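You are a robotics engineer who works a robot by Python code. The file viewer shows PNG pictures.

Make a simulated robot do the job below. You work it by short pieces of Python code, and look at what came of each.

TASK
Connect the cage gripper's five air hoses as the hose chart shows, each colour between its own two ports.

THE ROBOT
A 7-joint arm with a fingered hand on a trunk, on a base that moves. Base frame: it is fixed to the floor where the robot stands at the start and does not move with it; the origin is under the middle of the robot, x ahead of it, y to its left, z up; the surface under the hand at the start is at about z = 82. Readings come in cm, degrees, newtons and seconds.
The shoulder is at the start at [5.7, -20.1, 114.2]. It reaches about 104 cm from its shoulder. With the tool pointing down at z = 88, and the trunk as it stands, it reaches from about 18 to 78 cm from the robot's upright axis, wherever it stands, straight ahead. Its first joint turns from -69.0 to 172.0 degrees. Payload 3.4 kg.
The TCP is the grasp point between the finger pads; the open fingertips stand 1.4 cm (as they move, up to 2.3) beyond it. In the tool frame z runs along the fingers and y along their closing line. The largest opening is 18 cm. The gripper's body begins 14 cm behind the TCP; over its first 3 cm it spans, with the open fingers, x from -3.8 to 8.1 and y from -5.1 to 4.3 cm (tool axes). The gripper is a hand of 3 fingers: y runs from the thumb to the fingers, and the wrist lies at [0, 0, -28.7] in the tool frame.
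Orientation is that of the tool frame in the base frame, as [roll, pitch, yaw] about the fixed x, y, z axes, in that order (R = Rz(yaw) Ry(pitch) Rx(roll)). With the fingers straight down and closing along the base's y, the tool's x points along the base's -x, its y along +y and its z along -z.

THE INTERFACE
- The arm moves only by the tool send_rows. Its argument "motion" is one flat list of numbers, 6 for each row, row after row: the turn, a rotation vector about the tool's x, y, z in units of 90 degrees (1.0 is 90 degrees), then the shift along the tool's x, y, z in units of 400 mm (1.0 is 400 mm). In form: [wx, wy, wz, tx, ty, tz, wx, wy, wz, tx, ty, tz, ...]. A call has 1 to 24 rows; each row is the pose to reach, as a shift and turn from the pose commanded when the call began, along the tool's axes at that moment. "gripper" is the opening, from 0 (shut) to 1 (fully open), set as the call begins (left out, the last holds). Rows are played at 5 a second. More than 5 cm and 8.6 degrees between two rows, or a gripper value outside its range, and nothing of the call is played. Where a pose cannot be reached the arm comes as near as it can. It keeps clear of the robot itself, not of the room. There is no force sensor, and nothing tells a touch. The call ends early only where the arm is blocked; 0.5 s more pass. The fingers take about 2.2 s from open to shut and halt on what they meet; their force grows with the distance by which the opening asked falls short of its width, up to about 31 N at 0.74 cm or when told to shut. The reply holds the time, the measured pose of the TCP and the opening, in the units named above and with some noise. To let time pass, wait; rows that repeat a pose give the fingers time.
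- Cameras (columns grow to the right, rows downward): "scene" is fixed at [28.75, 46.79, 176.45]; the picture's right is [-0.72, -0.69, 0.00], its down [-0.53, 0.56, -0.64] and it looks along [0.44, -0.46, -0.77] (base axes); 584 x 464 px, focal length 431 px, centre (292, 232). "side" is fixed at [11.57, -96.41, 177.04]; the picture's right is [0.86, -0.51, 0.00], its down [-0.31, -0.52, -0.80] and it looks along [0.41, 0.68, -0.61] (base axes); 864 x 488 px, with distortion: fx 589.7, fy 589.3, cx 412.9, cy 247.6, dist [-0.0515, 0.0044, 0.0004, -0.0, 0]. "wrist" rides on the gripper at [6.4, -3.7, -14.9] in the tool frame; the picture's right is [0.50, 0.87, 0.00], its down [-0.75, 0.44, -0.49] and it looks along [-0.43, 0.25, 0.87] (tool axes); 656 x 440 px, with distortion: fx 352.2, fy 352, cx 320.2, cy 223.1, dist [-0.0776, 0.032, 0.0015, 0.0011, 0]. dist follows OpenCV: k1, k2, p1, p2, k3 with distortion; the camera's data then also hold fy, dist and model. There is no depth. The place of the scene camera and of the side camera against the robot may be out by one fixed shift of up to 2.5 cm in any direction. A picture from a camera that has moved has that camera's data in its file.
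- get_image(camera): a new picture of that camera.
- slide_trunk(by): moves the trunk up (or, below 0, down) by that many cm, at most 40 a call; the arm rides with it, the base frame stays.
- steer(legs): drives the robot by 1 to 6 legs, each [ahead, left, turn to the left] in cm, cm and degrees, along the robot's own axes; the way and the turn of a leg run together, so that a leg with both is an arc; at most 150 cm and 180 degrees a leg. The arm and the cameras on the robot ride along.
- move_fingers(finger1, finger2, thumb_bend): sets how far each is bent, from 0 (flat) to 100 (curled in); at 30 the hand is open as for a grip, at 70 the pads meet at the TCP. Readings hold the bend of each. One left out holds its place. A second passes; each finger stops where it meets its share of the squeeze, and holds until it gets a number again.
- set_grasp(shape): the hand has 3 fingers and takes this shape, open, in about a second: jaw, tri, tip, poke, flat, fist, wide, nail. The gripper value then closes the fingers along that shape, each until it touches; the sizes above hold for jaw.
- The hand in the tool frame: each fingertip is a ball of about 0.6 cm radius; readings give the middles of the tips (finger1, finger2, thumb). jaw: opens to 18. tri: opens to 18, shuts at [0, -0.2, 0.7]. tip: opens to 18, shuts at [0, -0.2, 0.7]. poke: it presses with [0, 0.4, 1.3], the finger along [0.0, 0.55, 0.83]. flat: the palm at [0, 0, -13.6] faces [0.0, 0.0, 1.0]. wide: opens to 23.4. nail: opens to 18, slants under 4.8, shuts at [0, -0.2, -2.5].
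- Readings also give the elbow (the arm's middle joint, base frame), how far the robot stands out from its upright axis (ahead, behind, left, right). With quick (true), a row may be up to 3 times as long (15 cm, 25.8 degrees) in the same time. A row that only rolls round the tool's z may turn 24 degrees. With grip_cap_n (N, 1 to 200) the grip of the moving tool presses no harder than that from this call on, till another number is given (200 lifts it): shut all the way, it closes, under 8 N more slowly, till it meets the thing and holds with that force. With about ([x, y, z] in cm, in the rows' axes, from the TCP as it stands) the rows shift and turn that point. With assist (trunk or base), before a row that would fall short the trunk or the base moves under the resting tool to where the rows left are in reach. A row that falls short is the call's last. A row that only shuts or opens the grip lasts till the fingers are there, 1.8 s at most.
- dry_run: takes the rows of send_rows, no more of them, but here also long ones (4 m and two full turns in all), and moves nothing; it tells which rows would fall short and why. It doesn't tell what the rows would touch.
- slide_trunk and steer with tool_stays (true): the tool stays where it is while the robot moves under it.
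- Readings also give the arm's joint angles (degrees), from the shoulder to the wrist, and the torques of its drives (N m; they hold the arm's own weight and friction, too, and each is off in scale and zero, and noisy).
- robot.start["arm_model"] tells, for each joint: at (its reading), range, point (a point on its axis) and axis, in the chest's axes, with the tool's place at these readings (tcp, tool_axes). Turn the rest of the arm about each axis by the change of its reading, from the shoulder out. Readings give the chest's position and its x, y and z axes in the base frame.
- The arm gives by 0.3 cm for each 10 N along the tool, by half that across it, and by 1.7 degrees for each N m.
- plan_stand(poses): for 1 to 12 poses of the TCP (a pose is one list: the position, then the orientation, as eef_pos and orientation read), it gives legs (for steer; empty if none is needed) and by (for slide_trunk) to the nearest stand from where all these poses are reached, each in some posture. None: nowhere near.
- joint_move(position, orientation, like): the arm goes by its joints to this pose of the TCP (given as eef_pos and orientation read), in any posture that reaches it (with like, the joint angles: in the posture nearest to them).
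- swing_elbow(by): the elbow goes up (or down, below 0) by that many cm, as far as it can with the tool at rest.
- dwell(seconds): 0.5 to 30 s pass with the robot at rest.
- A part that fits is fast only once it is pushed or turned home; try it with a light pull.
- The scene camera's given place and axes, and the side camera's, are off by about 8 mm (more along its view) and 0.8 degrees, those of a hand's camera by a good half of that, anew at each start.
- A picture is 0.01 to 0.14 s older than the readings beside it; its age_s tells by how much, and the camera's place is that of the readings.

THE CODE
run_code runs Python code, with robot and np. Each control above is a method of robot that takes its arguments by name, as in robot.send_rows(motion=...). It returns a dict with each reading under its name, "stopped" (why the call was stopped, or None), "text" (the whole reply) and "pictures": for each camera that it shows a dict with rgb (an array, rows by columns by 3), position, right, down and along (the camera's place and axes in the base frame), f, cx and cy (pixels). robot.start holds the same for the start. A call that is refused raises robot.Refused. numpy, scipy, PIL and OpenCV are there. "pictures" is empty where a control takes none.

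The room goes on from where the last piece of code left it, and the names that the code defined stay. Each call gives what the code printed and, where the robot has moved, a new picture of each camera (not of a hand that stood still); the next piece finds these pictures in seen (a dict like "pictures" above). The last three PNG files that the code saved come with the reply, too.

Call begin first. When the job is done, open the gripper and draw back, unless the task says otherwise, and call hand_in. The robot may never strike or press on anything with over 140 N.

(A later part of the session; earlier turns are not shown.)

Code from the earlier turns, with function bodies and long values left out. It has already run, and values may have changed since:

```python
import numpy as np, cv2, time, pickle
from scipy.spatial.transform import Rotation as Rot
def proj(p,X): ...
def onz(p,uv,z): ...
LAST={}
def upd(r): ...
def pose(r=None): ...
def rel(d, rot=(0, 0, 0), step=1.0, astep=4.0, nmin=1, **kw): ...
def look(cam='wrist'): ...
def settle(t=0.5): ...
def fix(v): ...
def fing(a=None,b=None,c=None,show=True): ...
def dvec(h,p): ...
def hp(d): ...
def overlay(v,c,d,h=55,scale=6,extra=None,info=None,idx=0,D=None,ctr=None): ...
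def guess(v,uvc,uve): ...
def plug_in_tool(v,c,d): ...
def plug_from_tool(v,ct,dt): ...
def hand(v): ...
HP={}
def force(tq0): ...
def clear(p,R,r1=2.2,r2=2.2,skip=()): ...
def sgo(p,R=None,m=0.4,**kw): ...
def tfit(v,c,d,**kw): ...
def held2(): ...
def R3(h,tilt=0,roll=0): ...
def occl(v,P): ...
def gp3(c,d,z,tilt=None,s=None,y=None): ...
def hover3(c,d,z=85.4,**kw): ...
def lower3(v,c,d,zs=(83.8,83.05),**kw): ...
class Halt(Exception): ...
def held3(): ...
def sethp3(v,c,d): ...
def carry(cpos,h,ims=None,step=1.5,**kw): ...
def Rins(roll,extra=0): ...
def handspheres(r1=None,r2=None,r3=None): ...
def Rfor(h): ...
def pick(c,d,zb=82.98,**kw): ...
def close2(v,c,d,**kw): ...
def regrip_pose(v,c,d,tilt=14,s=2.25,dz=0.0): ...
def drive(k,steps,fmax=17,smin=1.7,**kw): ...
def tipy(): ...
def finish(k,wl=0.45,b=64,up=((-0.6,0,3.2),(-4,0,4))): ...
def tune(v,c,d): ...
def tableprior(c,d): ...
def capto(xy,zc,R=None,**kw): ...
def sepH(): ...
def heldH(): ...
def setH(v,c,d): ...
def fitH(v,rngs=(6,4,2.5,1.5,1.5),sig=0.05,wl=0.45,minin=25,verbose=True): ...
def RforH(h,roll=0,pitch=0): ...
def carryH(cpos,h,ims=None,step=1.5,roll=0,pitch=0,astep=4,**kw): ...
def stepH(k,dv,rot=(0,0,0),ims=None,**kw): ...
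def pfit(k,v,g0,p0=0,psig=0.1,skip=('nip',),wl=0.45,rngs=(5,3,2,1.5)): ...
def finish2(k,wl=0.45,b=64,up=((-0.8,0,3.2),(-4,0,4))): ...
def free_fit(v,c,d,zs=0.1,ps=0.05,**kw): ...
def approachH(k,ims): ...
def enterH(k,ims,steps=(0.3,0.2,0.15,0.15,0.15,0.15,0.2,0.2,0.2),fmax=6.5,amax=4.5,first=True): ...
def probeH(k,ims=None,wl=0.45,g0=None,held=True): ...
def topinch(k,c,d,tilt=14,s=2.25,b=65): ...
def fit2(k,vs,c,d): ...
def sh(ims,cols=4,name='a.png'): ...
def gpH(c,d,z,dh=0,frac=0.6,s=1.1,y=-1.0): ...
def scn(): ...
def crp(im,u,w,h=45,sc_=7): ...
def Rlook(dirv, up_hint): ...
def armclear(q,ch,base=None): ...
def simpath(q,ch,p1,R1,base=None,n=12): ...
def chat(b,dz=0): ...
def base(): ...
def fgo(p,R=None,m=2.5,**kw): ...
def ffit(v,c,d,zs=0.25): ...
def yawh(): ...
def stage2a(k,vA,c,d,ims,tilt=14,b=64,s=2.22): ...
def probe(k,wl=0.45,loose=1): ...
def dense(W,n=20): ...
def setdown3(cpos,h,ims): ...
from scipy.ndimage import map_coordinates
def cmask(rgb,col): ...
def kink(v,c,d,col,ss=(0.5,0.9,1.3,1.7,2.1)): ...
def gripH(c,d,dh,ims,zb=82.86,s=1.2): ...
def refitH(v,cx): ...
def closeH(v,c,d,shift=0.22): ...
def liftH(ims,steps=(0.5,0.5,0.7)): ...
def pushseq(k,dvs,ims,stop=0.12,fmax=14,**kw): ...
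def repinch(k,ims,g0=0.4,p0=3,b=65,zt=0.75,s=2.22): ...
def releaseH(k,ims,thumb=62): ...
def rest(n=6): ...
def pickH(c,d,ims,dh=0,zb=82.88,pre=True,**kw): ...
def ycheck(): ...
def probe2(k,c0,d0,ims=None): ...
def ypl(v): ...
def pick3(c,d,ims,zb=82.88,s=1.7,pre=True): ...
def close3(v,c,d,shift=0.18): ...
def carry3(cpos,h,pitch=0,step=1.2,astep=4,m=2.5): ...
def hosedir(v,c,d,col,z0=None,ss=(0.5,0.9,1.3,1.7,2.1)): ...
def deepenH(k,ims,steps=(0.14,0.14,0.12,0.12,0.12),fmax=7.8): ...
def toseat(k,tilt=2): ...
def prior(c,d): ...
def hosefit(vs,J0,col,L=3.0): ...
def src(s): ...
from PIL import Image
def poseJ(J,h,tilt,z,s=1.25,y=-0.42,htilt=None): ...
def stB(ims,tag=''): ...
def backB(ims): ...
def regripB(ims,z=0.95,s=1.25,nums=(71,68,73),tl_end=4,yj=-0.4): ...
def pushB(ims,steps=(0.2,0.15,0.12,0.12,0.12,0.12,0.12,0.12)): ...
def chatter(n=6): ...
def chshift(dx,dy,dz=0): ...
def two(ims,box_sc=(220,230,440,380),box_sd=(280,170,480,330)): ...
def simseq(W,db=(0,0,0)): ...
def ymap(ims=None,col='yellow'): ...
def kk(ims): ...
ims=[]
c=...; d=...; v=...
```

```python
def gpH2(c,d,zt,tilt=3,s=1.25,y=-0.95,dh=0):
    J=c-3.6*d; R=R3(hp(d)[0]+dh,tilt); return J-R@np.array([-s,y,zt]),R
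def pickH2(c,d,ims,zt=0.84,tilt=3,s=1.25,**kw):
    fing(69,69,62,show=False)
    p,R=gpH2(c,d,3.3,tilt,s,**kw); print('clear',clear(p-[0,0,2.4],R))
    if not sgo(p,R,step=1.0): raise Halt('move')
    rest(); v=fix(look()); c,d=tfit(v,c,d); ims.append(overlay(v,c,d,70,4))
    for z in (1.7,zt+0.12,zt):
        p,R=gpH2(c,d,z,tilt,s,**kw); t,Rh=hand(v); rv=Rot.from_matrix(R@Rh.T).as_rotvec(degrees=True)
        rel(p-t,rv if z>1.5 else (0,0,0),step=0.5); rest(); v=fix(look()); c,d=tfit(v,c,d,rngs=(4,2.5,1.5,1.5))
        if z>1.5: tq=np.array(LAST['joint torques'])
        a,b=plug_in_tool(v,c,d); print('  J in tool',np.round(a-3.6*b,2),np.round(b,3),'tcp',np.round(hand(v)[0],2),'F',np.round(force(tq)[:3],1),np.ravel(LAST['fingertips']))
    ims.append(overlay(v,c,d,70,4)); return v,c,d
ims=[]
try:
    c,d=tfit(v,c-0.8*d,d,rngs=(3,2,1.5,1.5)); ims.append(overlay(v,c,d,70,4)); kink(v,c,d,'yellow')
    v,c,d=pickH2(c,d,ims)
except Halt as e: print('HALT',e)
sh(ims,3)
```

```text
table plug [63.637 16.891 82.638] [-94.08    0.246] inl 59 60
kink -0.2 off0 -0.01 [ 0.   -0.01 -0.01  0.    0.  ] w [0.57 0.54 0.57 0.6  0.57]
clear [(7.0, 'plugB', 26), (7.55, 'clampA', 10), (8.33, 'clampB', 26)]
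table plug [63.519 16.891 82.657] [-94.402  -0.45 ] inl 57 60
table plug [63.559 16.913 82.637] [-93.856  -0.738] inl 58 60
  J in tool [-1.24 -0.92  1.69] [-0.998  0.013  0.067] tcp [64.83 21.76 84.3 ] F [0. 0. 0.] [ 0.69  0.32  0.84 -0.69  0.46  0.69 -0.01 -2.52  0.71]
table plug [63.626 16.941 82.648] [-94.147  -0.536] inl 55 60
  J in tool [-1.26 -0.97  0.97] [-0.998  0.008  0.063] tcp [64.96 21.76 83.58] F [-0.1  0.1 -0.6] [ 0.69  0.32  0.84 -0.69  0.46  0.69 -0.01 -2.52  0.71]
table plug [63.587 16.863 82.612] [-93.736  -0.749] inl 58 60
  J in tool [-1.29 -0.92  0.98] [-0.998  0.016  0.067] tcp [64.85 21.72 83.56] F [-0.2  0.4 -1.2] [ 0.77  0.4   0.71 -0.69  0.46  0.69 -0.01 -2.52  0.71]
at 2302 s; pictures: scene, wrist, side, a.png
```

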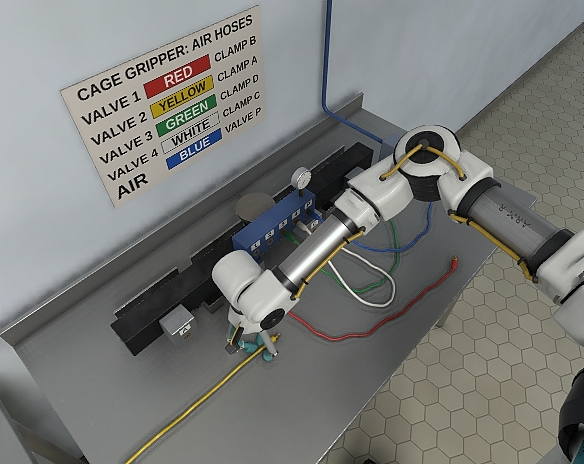

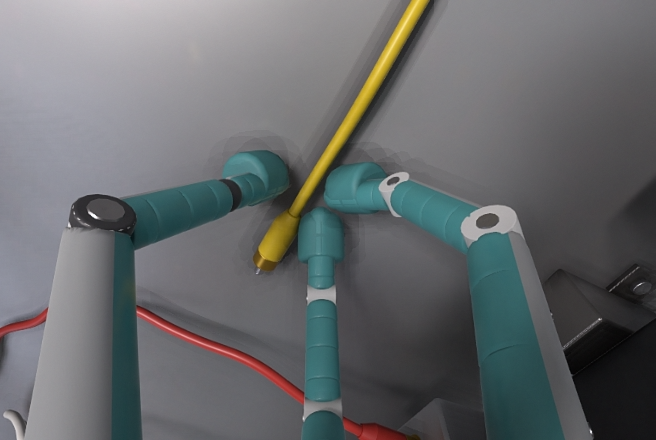

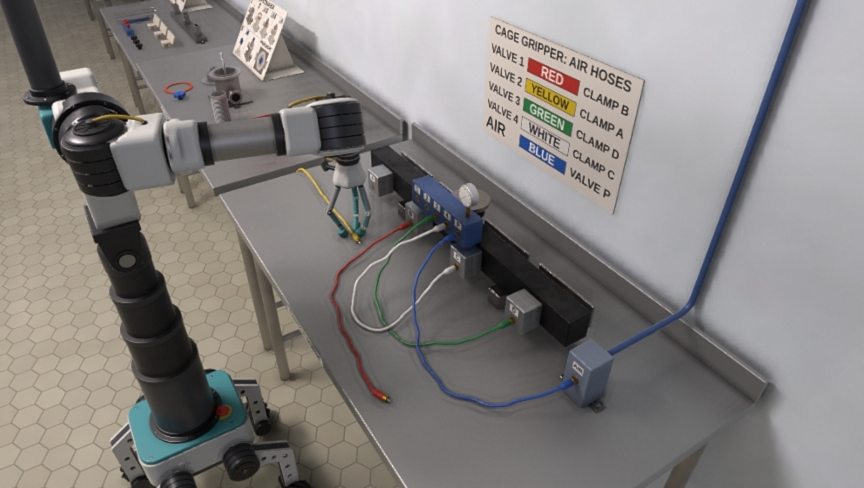

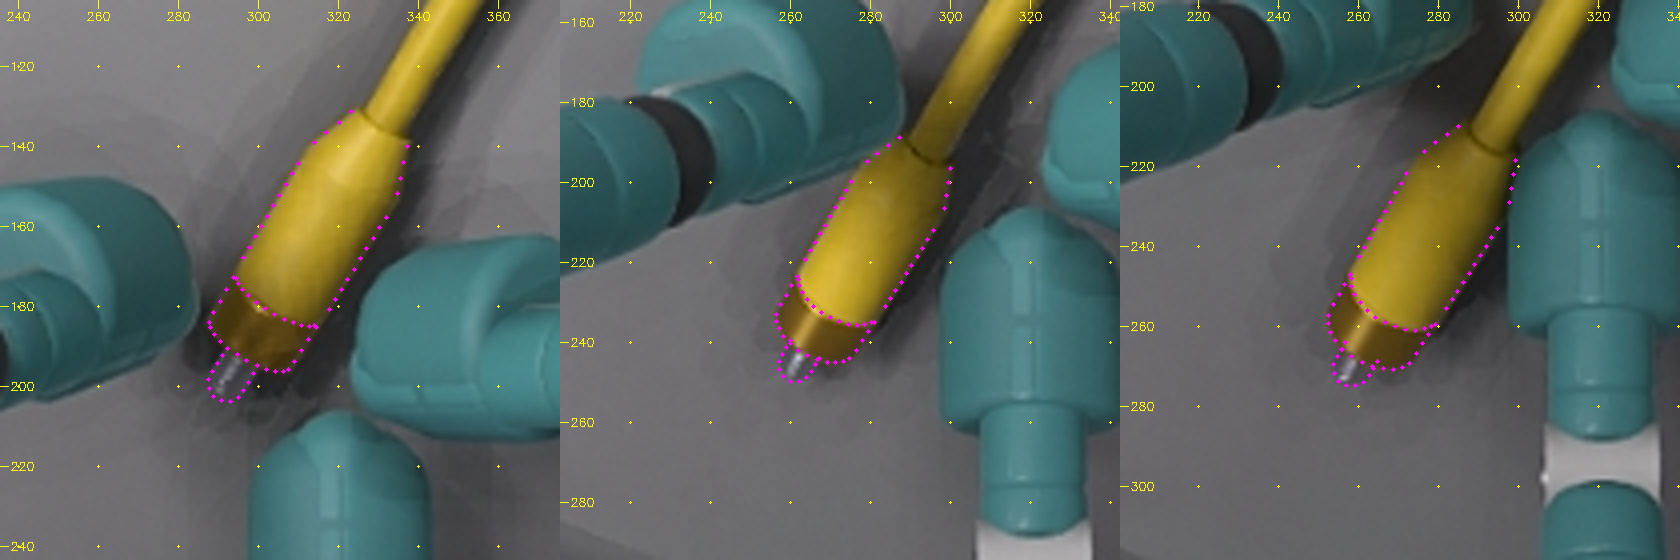

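```python
from scipy import ndimage as ndi
def centreline(v,col,thr=0.25,box=None):
    M=cmask(v['rgb'],col)>thr
    if box is not None:
        m=np.zeros_like(M); m[box[1]:box[3],box[0]:box[2]]=True; M&=m
    D=ndi.distance_transform_edt(M); Dg=ndi.gaussian_filter(D,0.8)
    return M,Dg
def hose3d(v1,v2,col,us,box=None,zr=(82.0,88.5)):
    M1,D1=centreline(v1,col,box=box); M2,D2=centreline(v2,col); out=[]
    for u in us:
        colm=D1[:,u]
        if colm.max()<1.5: continue
        w0=np.argmax(colm); ww=np.arange(max(0,w0-6),min(len(colm),w0+7)); w=(ww*colm[ww]).sum()/colm[ww].sum()
        zs=np.arange(zr[0],zr[1],0.03); P=np.array([onz(v1,(u,w),z) for z in zs]); uv=np.array([np.ravel(proj(v2,p))[:2] for p in P])
        s=map_coordinates(D2,[uv[:,1],uv[:,0]],order=1)
        if s.max()<1.0: continue
        k_=s>0.7*s.max(); out.append((P[k_]*s[k_,None]).sum(0)/s[k_].sum())
    return np.array(out)
vB=v; cY,dY=c,d
rel([0,0,2.5],step=0.8); sgo([61,10,92],R3(-94),step=2); rest(); vC=fix(look())
print(np.round(hose3d(vB,vC,'red',[140,160,180,200,220,240,260,280,295,350]),2))
Image.fromarray(cv2.resize(vC['rgb'],None,fx=2,fy=2,interpolation=cv2.INTER_CUBIC)).save('a.png')
```

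```text
[[57.92 10.06 82.99]
 [59.35 10.37 83.51]
 [60.69 10.51 83.86]
 [61.99 10.78 84.21]
 [63.23 11.12 84.5 ]
 [64.43 11.67 85.08]
 [65.72 11.63 85.32]
 [63.45 20.22 84.36]]
at 2306 s; pictures: scene, wrist, side, a.png
```

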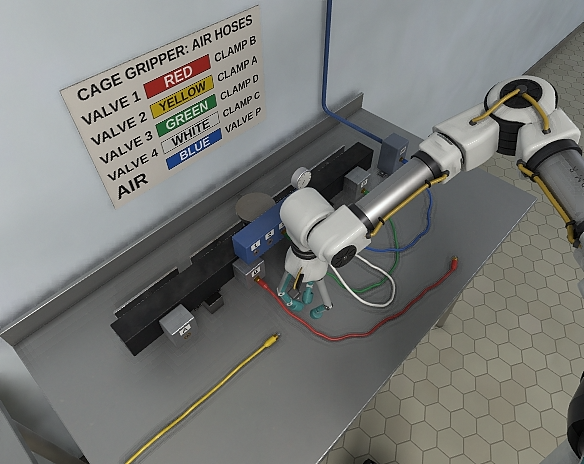

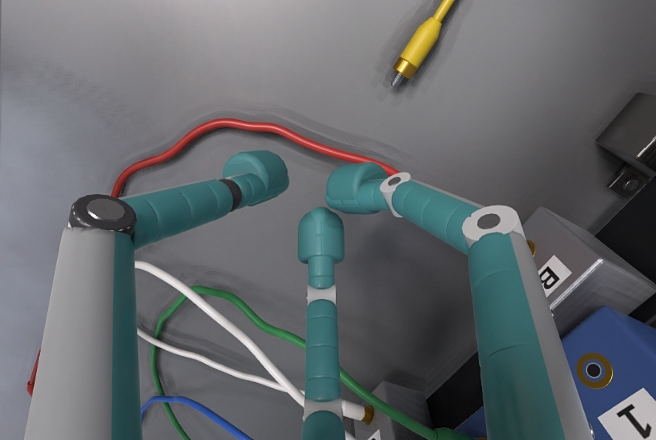

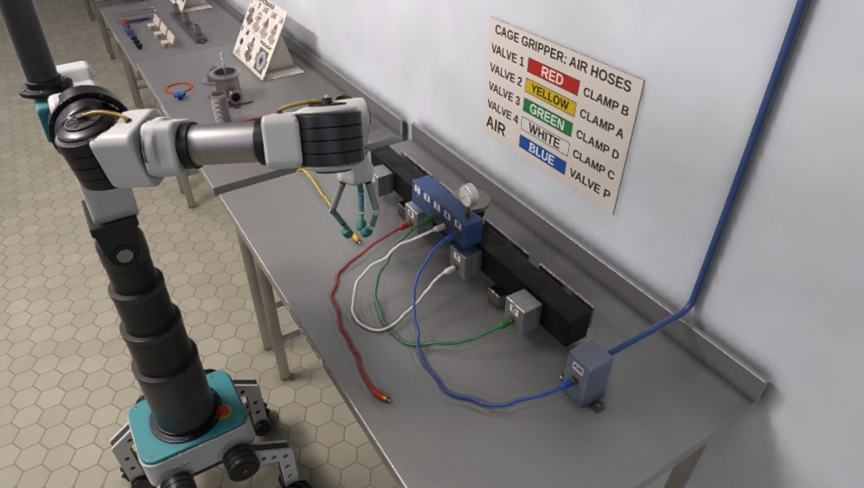

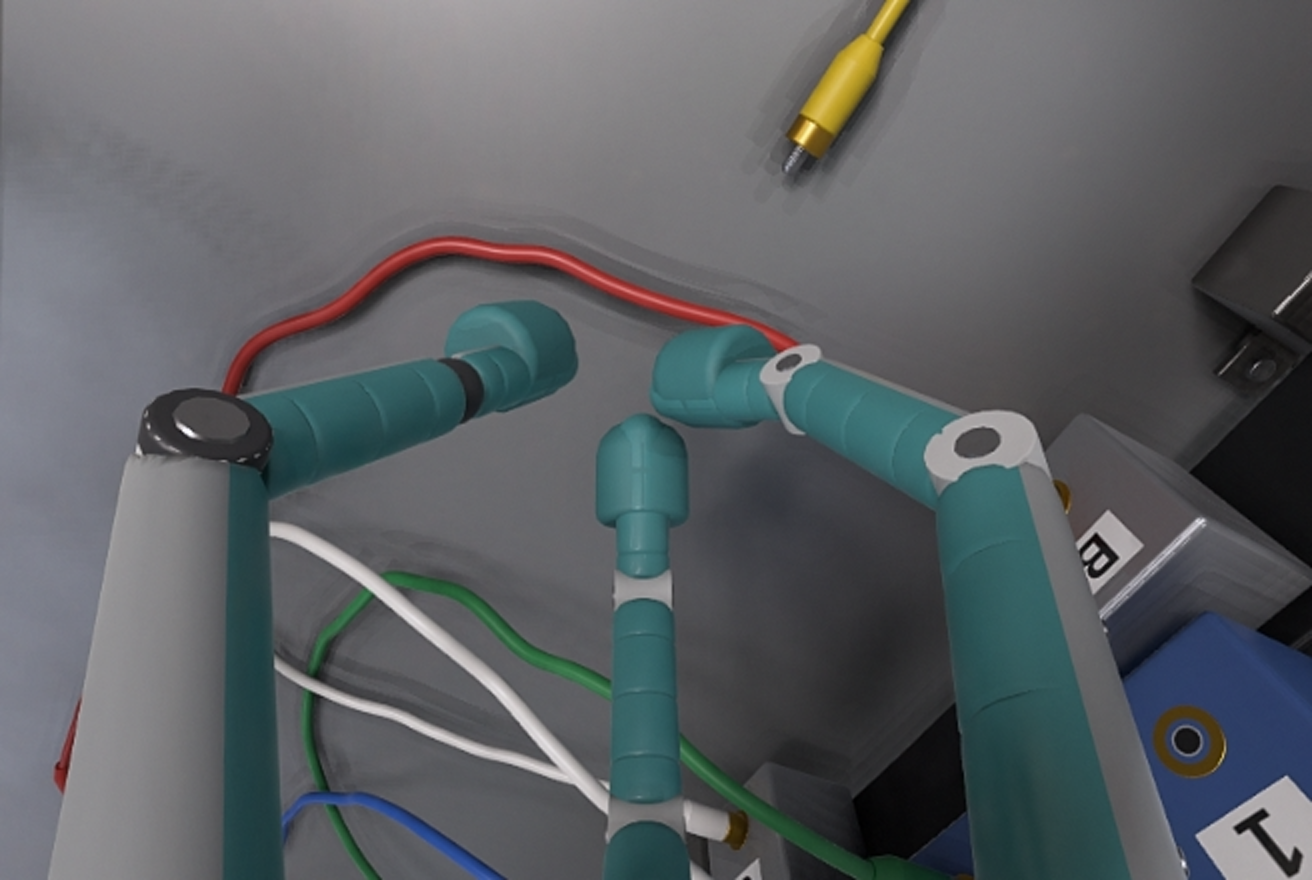

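```python
def closeH2(v,c,d,shift=0.3,nums=(71,69.5,72)):
    cx=plug_in_tool(v,c,d)[0][0]; t,R=hand(v); rel(R@np.array([0,-shift,0]),step=0.2); settle()
    fing(*nums); settle(); print(LAST['fingertips'],'sep %.2f'%sepH())
    if not heldH(): raise Halt('no grip')
    v=fix(look()); c,d=refitH(v,cx); return v,c,d
ims=[]
try:
    v,c,d=pickH2(cY,dY,ims,zt=0.84,tilt=0,s=1.3)
except Halt as e: print('HALT',e)
sh(ims,3)
```

```text
clear [(6.68, 'plugB', 26), (7.76, 'clampA', 10), (8.26, 'clampB', 26)]
table plug [63.575 16.859 82.695] [-94.298  -0.419] inl 57 60
table plug [63.646 16.895 82.633] [-93.973  -0.82 ] inl 55 58
  J in tool [-1.24 -0.88  1.65] [-1.     0.003  0.014] tcp [64.86 21.66 84.34] F [0. 0. 0.] [ 0.85  0.45  0.73 -0.69  0.46  0.69 -0.01 -2.52  0.71]
table plug [63.533 16.89  82.634] [-94.049  -0.61 ] inl 56 60
  J in tool [-1.28 -1.    1.04] [-1.     0.001  0.011] tcp [64.88 21.69 83.71] F [-0.6 -0.3  1.1] [ 0.85  0.45  0.73 -0.69  0.46  0.69 -0.01 -2.52  0.71]
table plug [63.563 16.887 82.615] [-94.066  -0.478] inl 57 60
  J in tool [-1.39 -0.93  0.85] [-1.     0.001  0.009] tcp [64.85 21.8  83.49] F [-0.6  0.1  0.6] [ 0.85  0.45  0.73 -0.69  0.46  0.69 -0.01 -2.52  0.71]
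at 2314 s; pictures: scene, wrist, side, a.png
```

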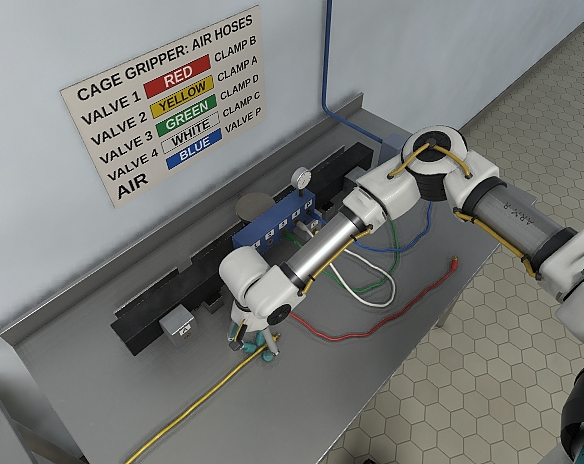

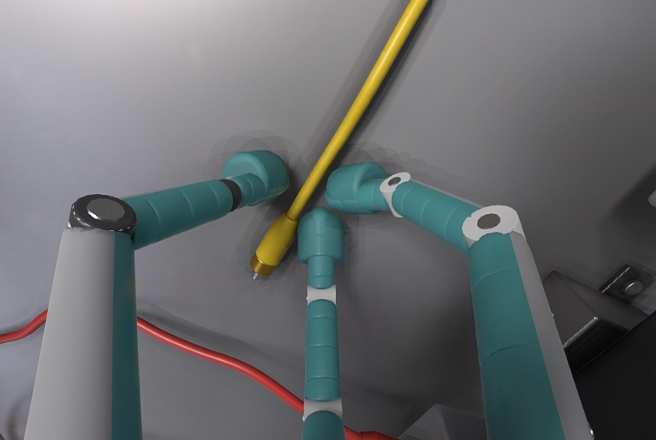

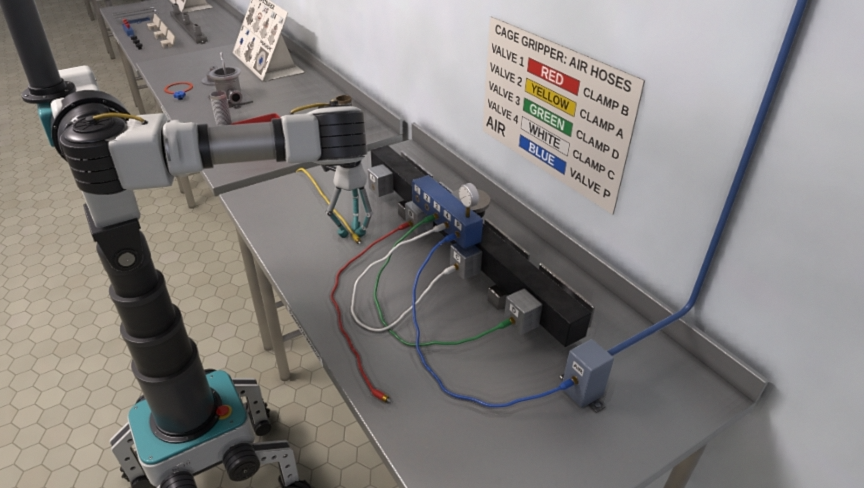

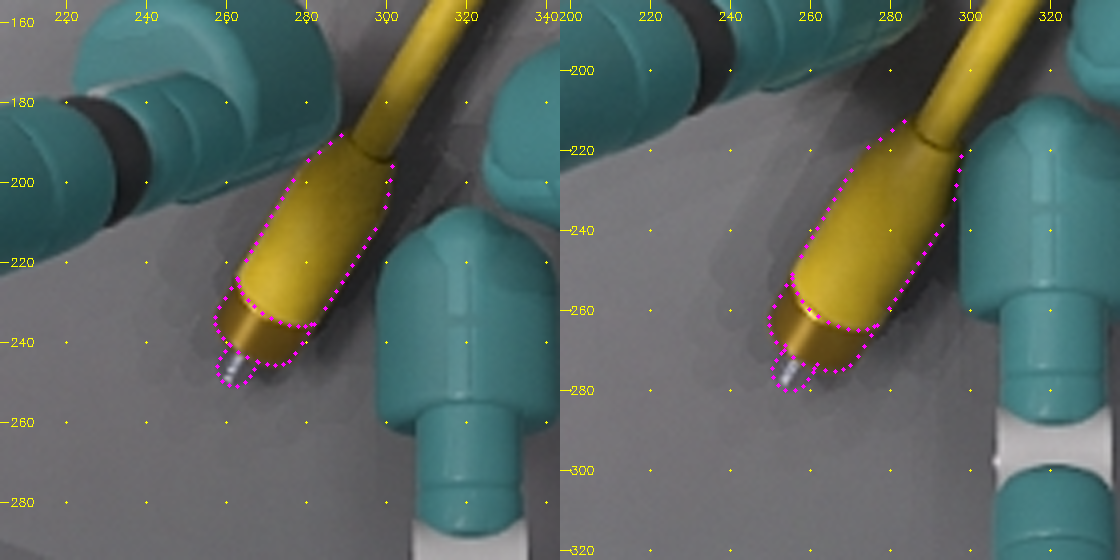

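```python
ims=[]
try:
    t,R=hand(v); rel(R@np.array([-0.07,0,0.05]),step=0.2); settle()
    v=fix(look()); c,d=tfit(v,c,d,rngs=(3,2,1.5)); a,b=plug_in_tool(v,c,d); print('J',a-3.6*b,hand(v)[0])
    v,c,d=closeH2(v,c,d); ims.append(overlay(v,c,d,50,3))
    v,c,d=liftH(ims); chatter(4); v=fix(look()); c,d=fitH(v); ims.append(overlay(v,c,d,50,3))
except Halt as e: print('HALT',e)
sh(ims,5)
```

```text
table plug [63.6   16.872 82.614] [-93.931  -0.502] inl 57 60
J [-1.354 -0.913  0.845] [64.857 21.749 83.487]
(71, 69.5, 72) [[0.36, 0.73, 0.69], [-0.87, 0.41, 0.78], [0.0, -0.86, 0.76]] [70.0, 69.0, 70.0] None
[[0.39, 0.91, 0.68], [-0.85, 0.77, 0.71], [-0.04, -0.65, 0.7]] sep 1.49
table plug [63.682 17.004 82.612] [-103.156   -0.668] inl 52 53
  grip in tool [-4.842 -0.525  0.785] [-0.988 -0.155  0.006] joint [-1.285  0.033  0.764]
t 2322.6 in hand c [-4.89 -0.28  1.24] jt [-1.32 -0.17  0.77] yaw/tilt -1.8 7.5 | world [64.   16.91 82.65] hp [-96.1  -7.8] inl 51 53 sep 1.58
t 2325.7 in hand c [-4.89 -0.28  1.24] jt [-1.32 -0.17  0.78] yaw/tilt -1.8 7.4 | world [64.04 17.04 83.18] hp [-96.1  -7.8] inl 51 54 sep 1.58
t 2327.7 in hand c [-4.9  -0.28  1.27] jt [-1.34 -0.18  0.78] yaw/tilt -1.6 7.8 | world [63.88 16.96 83.8 ] hp [-96.   -8.1] inl 51 52 sep 1.58
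   chatter sd [0. 0. 0. 0. 0. 0. 0. 0. 0.]
t 2329.7 in hand c [-4.91 -0.27  1.27] jt [-1.34 -0.18  0.78] yaw/tilt -1.6 7.9 | world [63.88 16.95 83.79] hp [-95.9  -8.2] inl 51 52 sep 1.58
at 2330 s; pictures: scene, wrist, side, a.png
```

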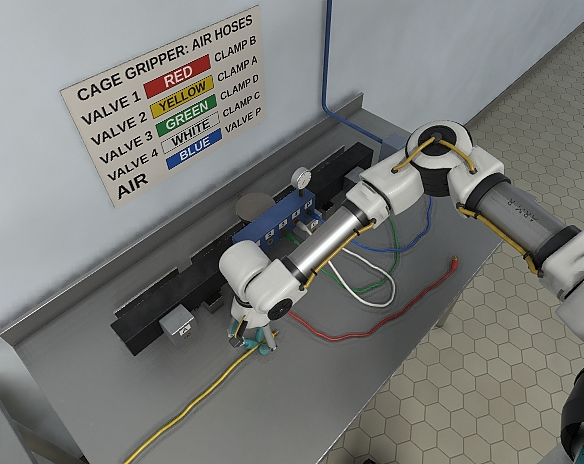

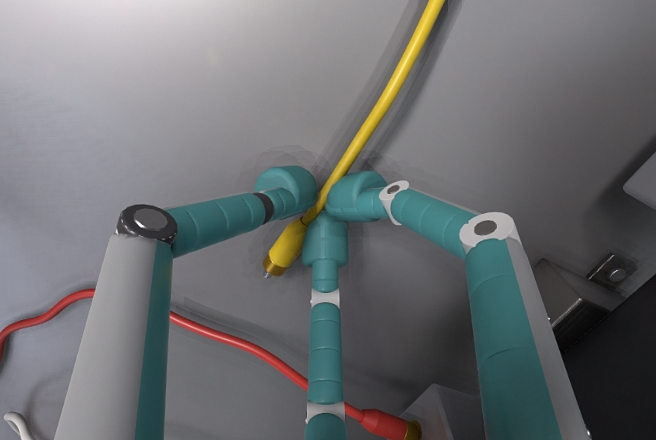

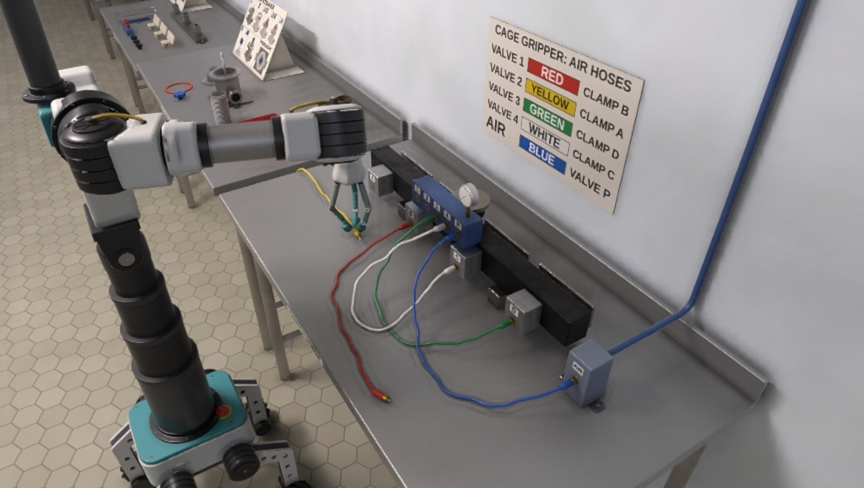

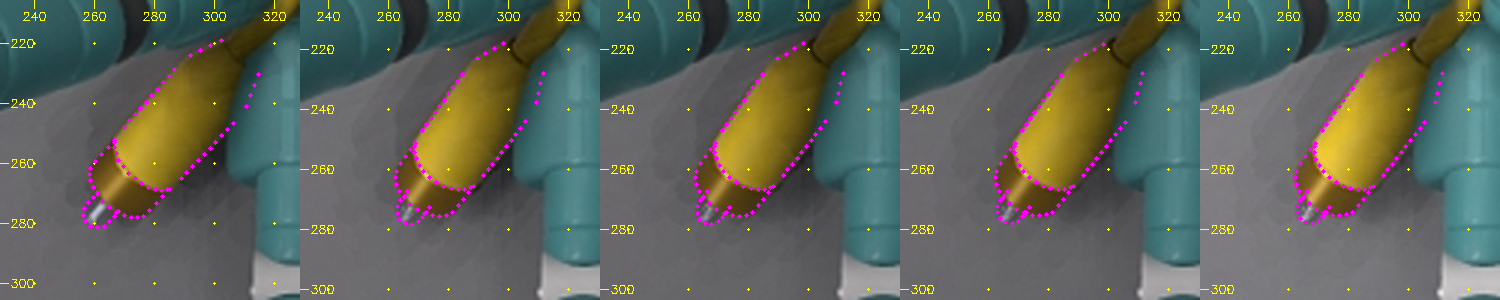

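```python
ims=[]
try:
    v,c,d=carryH([64,15.5,90],-88,ims,step=1.0,pitch=0)
    v,c,d=carryH([66,11,96],-62,ims,step=1.0,pitch=0,astep=3)
    v,c,d=carryH([69,7,97],-32,ims,step=1.0,pitch=0,astep=3)
except Halt as e: print('HALT',e)
sh(ims,5)
```

```text
t 2331.4 in hand c [-4.91 -0.35  1.27] jt [-1.34 -0.19  0.77] yaw/tilt -2.5 7.9 | world [64.07 15.39 89.97] hp [-89.    0.1] inl 51 53 sep 1.58
t 2335.7 in hand c [-4.88 -0.54  1.17] jt [-1.32 -0.23  0.77] yaw/tilt -4.9 6.4 | world [65.95 10.86 96.04] hp [-64.4   1.4] inl 54 56 sep 1.58
t 2339.8 in hand c [-4.82 -0.71  0.99] jt [-1.26 -0.25  0.75] yaw/tilt -7.4 3.9 | world [68.72  6.77 97.31] hp [-34.6   2.7] inl 51 55 sep 1.56
at 2341 s; pictures: scene, wrist, side, a.png
```

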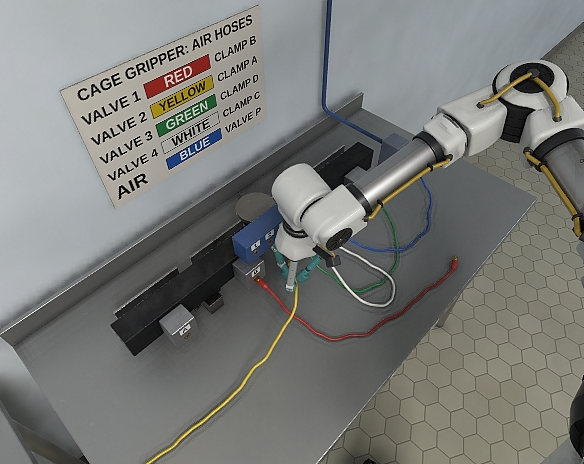

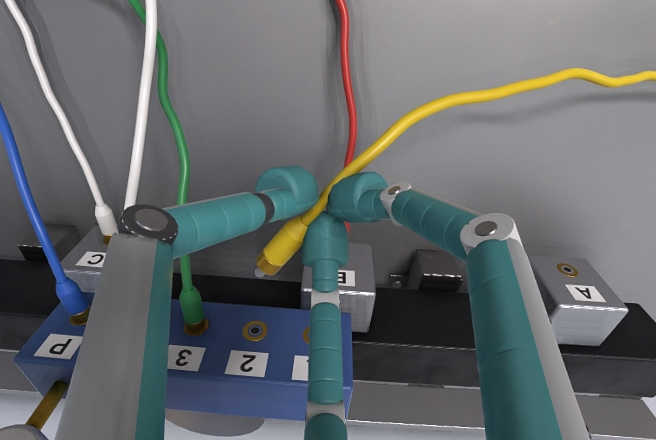

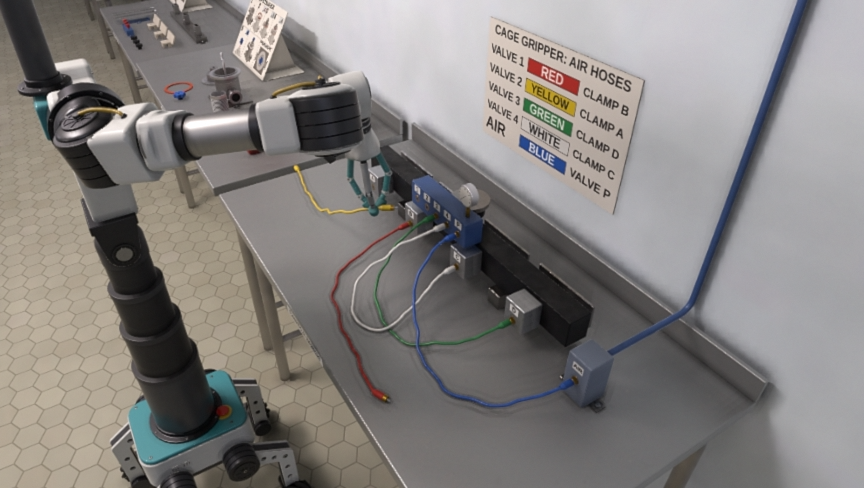

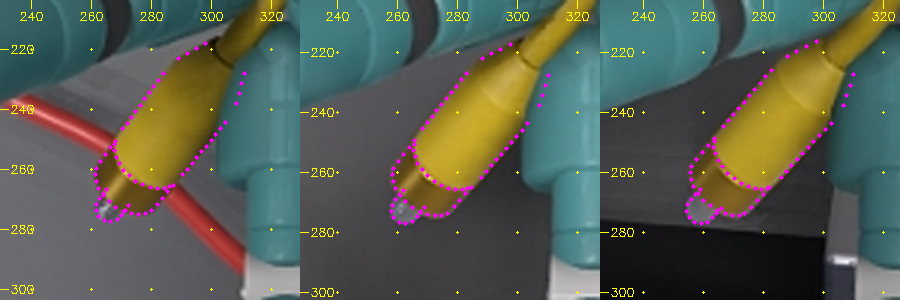

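```python
ims=[]
try:
    v,c,d=carryH([66,3,101],-62,ims,step=1.0,pitch=3,astep=3)
    v,c,d=carryH([65,-6,103],-68,ims,step=1.0,pitch=3,astep=3)
except Halt as e: print('HALT',e)
sh(ims,5)
```

```text
t 2344.0 in hand c [-4.89 -0.47  1.09] jt [-1.31 -0.21  0.77] yaw/tilt -4.1 5.2 | world [ 66.49   3.1  100.91] hp [-58.6   1.7] inl 51 54 sep 1.56
t 2346.6 in hand c [-4.91 -0.46  1.12] jt [-1.34 -0.21  0.78] yaw/tilt -4.0 5.4 | world [ 64.96  -5.98 102.99] hp [-68.1   2.6] inl 52 54 sep 1.56
at 2347 s; pictures: scene, wrist, side, a.png
```

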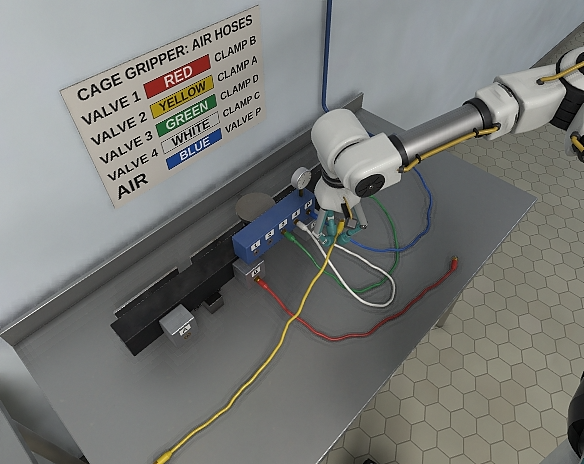

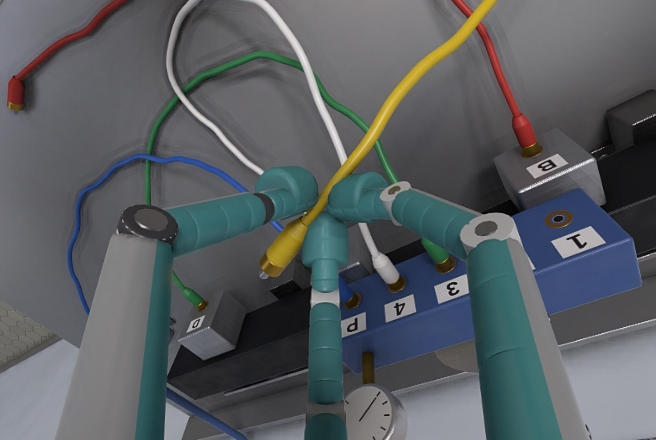

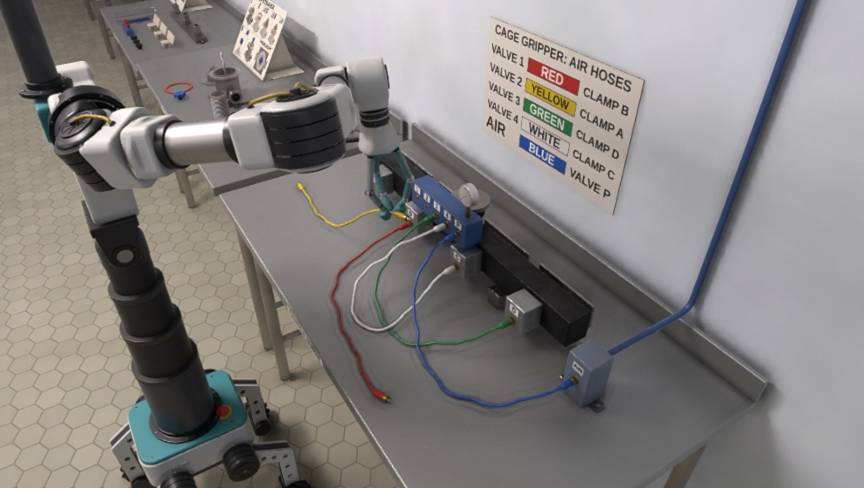

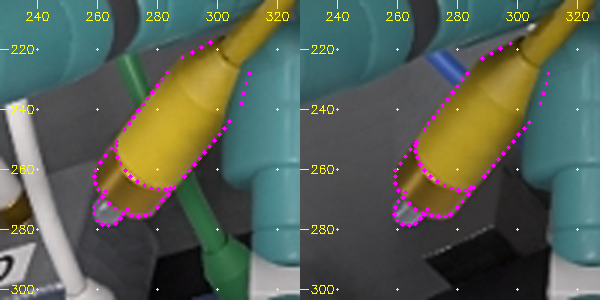

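```python
ims=[]
try:
    v,c,d=carryH([64,-3,102],-38,ims,step=1.0,pitch=3,astep=3)
    v,c,d=carryH([66,2,99.5],-18,ims,step=1.0,pitch=2,astep=3)
    v,c,d=carryH([69,5.3,96.5],-2,ims,step=1.0,pitch=0,astep=3)
except Halt as e: print('HALT',e)
sh(ims,5)
```

```text
t 2349.3 in hand c [-4.88 -0.55  1.07] jt [-1.31 -0.23  0.77] yaw/tilt -5.2 4.8 | world [ 64.01  -3.23 102.09] hp [-39.    3.5] inl 48 54 sep 1.56
t 2351.5 in hand c [-4.9  -0.46  1.14] jt [-1.33 -0.21  0.76] yaw/tilt -4.0 6.1 | world [66.11  2.36 99.43] hp [-16.6   1.2] inl 51 54 sep 1.56
t 2353.1 in hand c [-4.91 -0.51  1.25] jt [-1.36 -0.24  0.76] yaw/tilt -4.4 7.8 | world [69.08  5.26 96.5 ] hp [-2.4 -1.7] inl 51 54 sep 1.54
at 2354 s; pictures: scene, wrist, side, a.png
```

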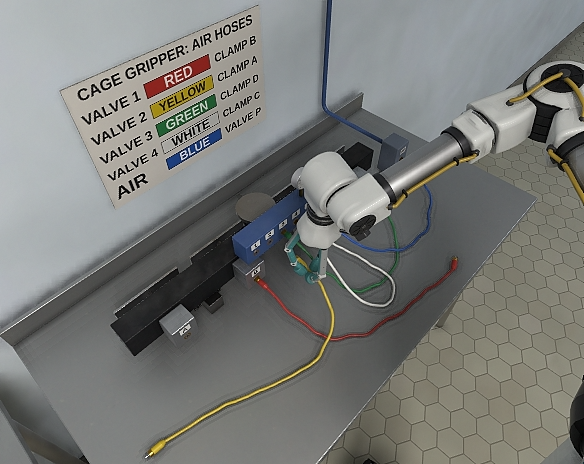

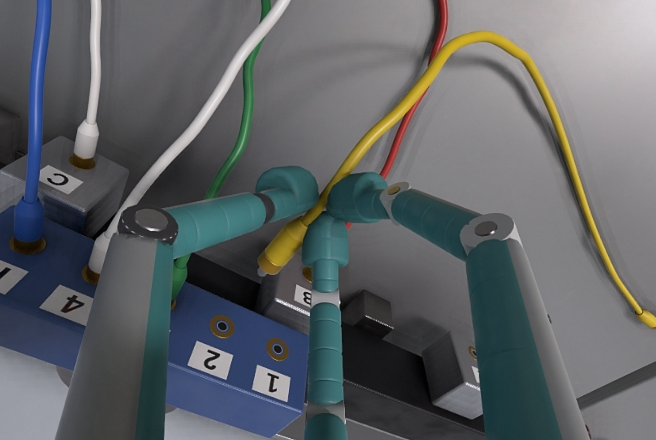

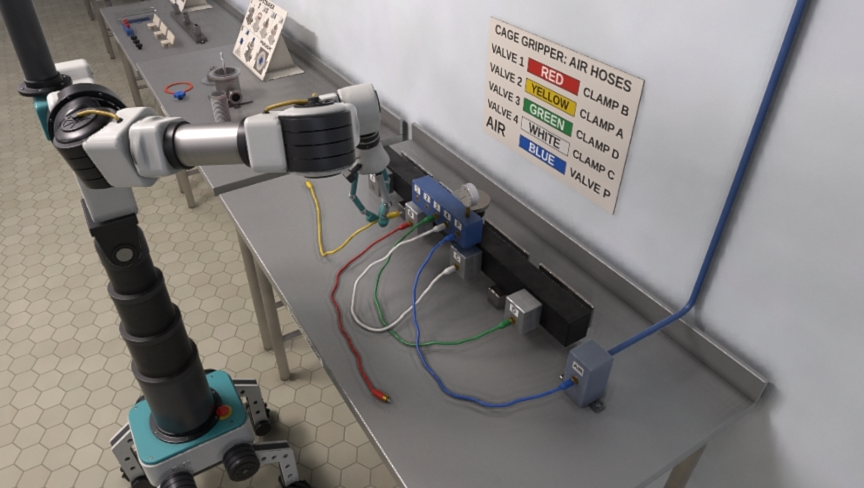

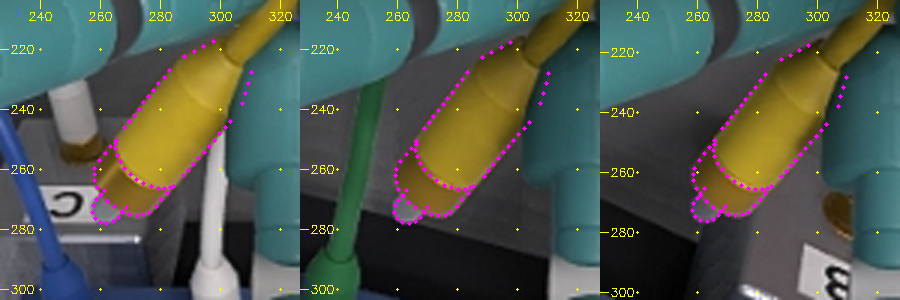

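```python
ims=[]
try:
    v,c,d=carryH([73.8,5.26,95.55],0,None,step=0.8,pitch=0,astep=3)
    v,c,d=approachH('2',ims); print(clear(*pose()),hp(-hand(v)[1][:,0]))
except Halt as e: print('HALT',e)
sh(ims,4)
```

```text
t 2356.3 in hand c [-4.86 -0.63  1.1 ] jt [-1.3  -0.26  0.74] yaw/tilt -5.8 5.6 | world [73.65  5.13 95.53] hp [-1.5  1.8] inl 52 54 sep 1.54
locate ['2'] [ 0.011 -0.     0.013  0.001 -0.01  -0.001] res [-0.    0.01]
t 2357.1 in hand c [-4.85 -0.63  1.09] jt [-1.29 -0.26  0.74] yaw/tilt -6.0 5.7 | world [73.66  5.12 95.56] hp [-1.6  1.8] inl 51 54 sep 1.54
  port 2 collar gap 3.26 tip off y,z [-0.16   0.055] collar off [-0.137  0.029] hp [-1.633  1.834]
  move [1.071 0.007 0.131] rot [0.003 1.834 1.533]
locate ['2'] [ 0.017 -0.002  0.017  0.001 -0.013 -0.003] res [-0.    0.01]
t 2359.3 in hand c [-4.91 -0.61  1.2 ] jt [-1.35 -0.3   0.74] yaw/tilt -5.1 7.3 | world [74.83  5.33 95.44] hp [ 0.9 -1.5] inl 51 54 sep 1.54
  port 2 collar gap 2.09 tip off y,z [ 0.091 -0.112] collar off [ 0.079 -0.091] hp [ 0.87  -1.548]
  move [ 0.525  0.009 -0.046] rot [-0.003 -1.548 -0.97 ]
locate ['2'] [-0.017  0.074  0.004  0.027  0.005  0.029] res [0.02 0.01]
t 2361.0 in hand c [-4.94 -0.61  1.26] jt [-1.39 -0.27  0.74] yaw/tilt -5.4 8.4 | world [75.4   5.27 95.41] hp [-0.4 -1. ] inl 50 54 sep 1.54
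  port 2 collar gap 1.52 tip off y,z [ 0.005 -0.132] collar off [ 0.011 -0.118] hp [-0.432 -0.956]
  move [ 0.065 -0.004  0.132] rot [0. 0. 0.]
locate [] [0. 0. 0. 0. 0. 0.] res []
t 2362.0 in hand c [-4.94 -0.61  1.27] jt [-1.39 -0.27  0.73] yaw/tilt -5.6 8.6 | world [75.49  5.22 95.54] hp [-0.7 -1.1] inl 48 54 sep 1.54
  port 2 collar gap 1.42 tip off y,z [-0.049 -0.008] collar off [-0.039  0.008] hp [-0.733 -1.141]
[(2.0, 'plug3', 35), (2.73, 'valve', 22), (4.64, 'clampB', 17)] [4.825 7.491]
at 2362 s; pictures: scene, wrist, side, a.png
```

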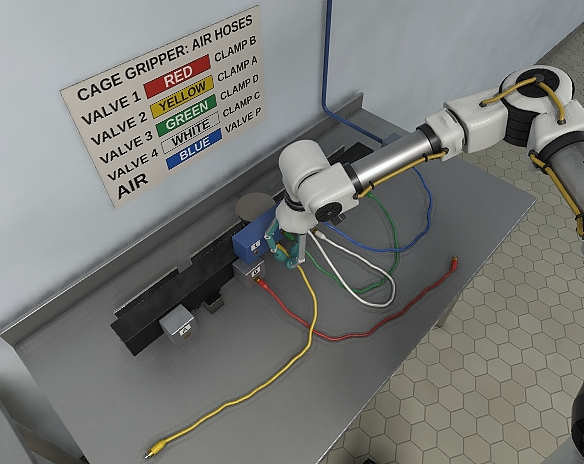

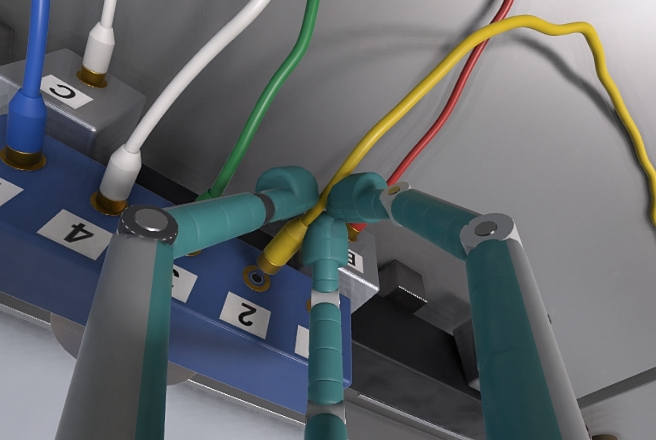

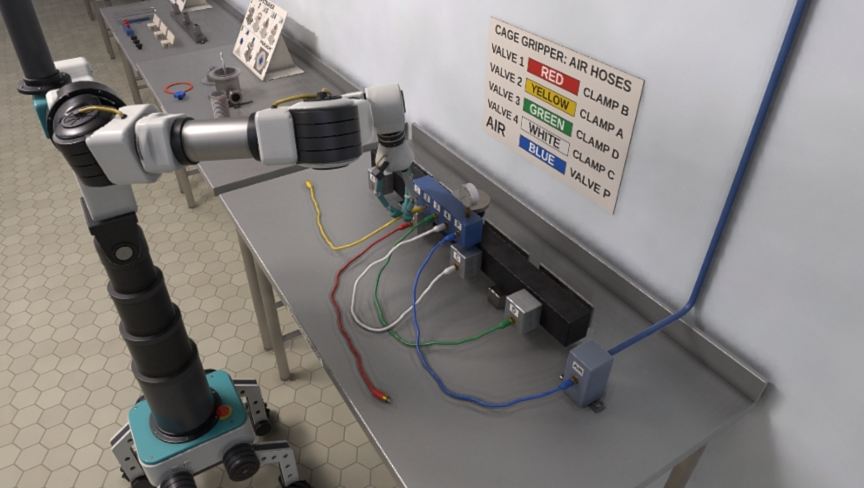

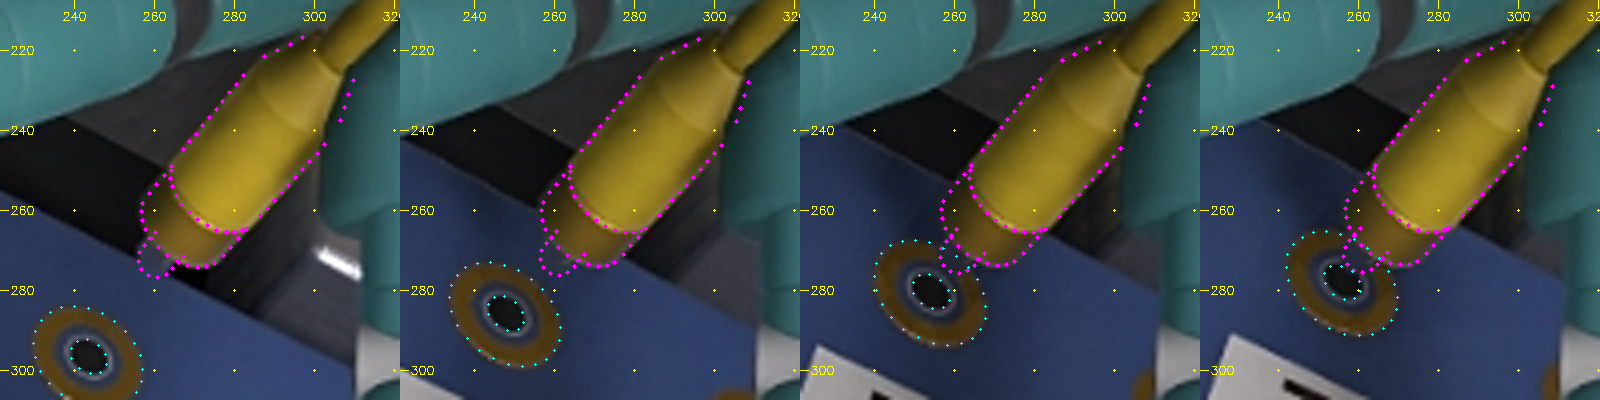

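```python
ims=[]
try:
    v,c,d=enterH('2',ims,steps=(0.3,0.2,0.15,0.15,0.15,0.15),fmax=3.0)
except Halt as e: print('HALT',e)
sh(ims,4)
```

```text
gap 1.16 off [-0.08  0.2 ] hp [-0.8  0.3] F [ 0.1 -0.3 -0.1] | c [-4.9  -0.64  1.18] jt [-1.35 -0.28  0.74] tips [ 0.44  0.9   0.66 -0.93  0.64  0.81  0.03 -0.77  0.82] tcp [70.7   5.38 96.27]
gap 0.96 off [-0.04  0.23] hp [-0.7 -0.1] F [ 0.  -0.2 -0.2] | c [-4.92 -0.63  1.21] jt [-1.36 -0.28  0.74] tips [ 0.41  0.73  0.75 -0.93  0.64  0.81  0.03 -0.77  0.82] tcp [70.89  5.41 96.32]
gap 0.86 off [-0.01  0.15] hp [-0.9  0.4] F [-0.1 -0.3  0.2] | c [-4.91 -0.64  1.19] jt [-1.36 -0.28  0.74] tips [ 0.41  0.73  0.75 -0.93  0.64  0.81  0.03 -0.77  0.82] tcp [71.    5.46 96.21]
gap 0.89 off [-0.02  0.19] hp [-1.8  0.8] F [ 2.3 -0.4 -0.4] | c [-4.83 -0.67  1.14] jt [-1.28 -0.25  0.73] tips [ 0.4   0.76  0.67 -0.93  0.64  0.81  0.03 -0.77  0.82] tcp [71.05  5.47 96.23]
gap 0.68 off [-0.01 -0.01] hp [ 2.4 -1. ] F [ 4.  -0.1  0.7] | c [-4.89 -0.65  1.27] jt [-1.33 -0.49  0.75] tips [ 0.4   0.76  0.67 -0.78  0.41  0.68 -0.04 -0.94  0.78] tcp [71.19  5.46 96.15]
at 2369 s; pictures: scene, wrist, side, a.png
```

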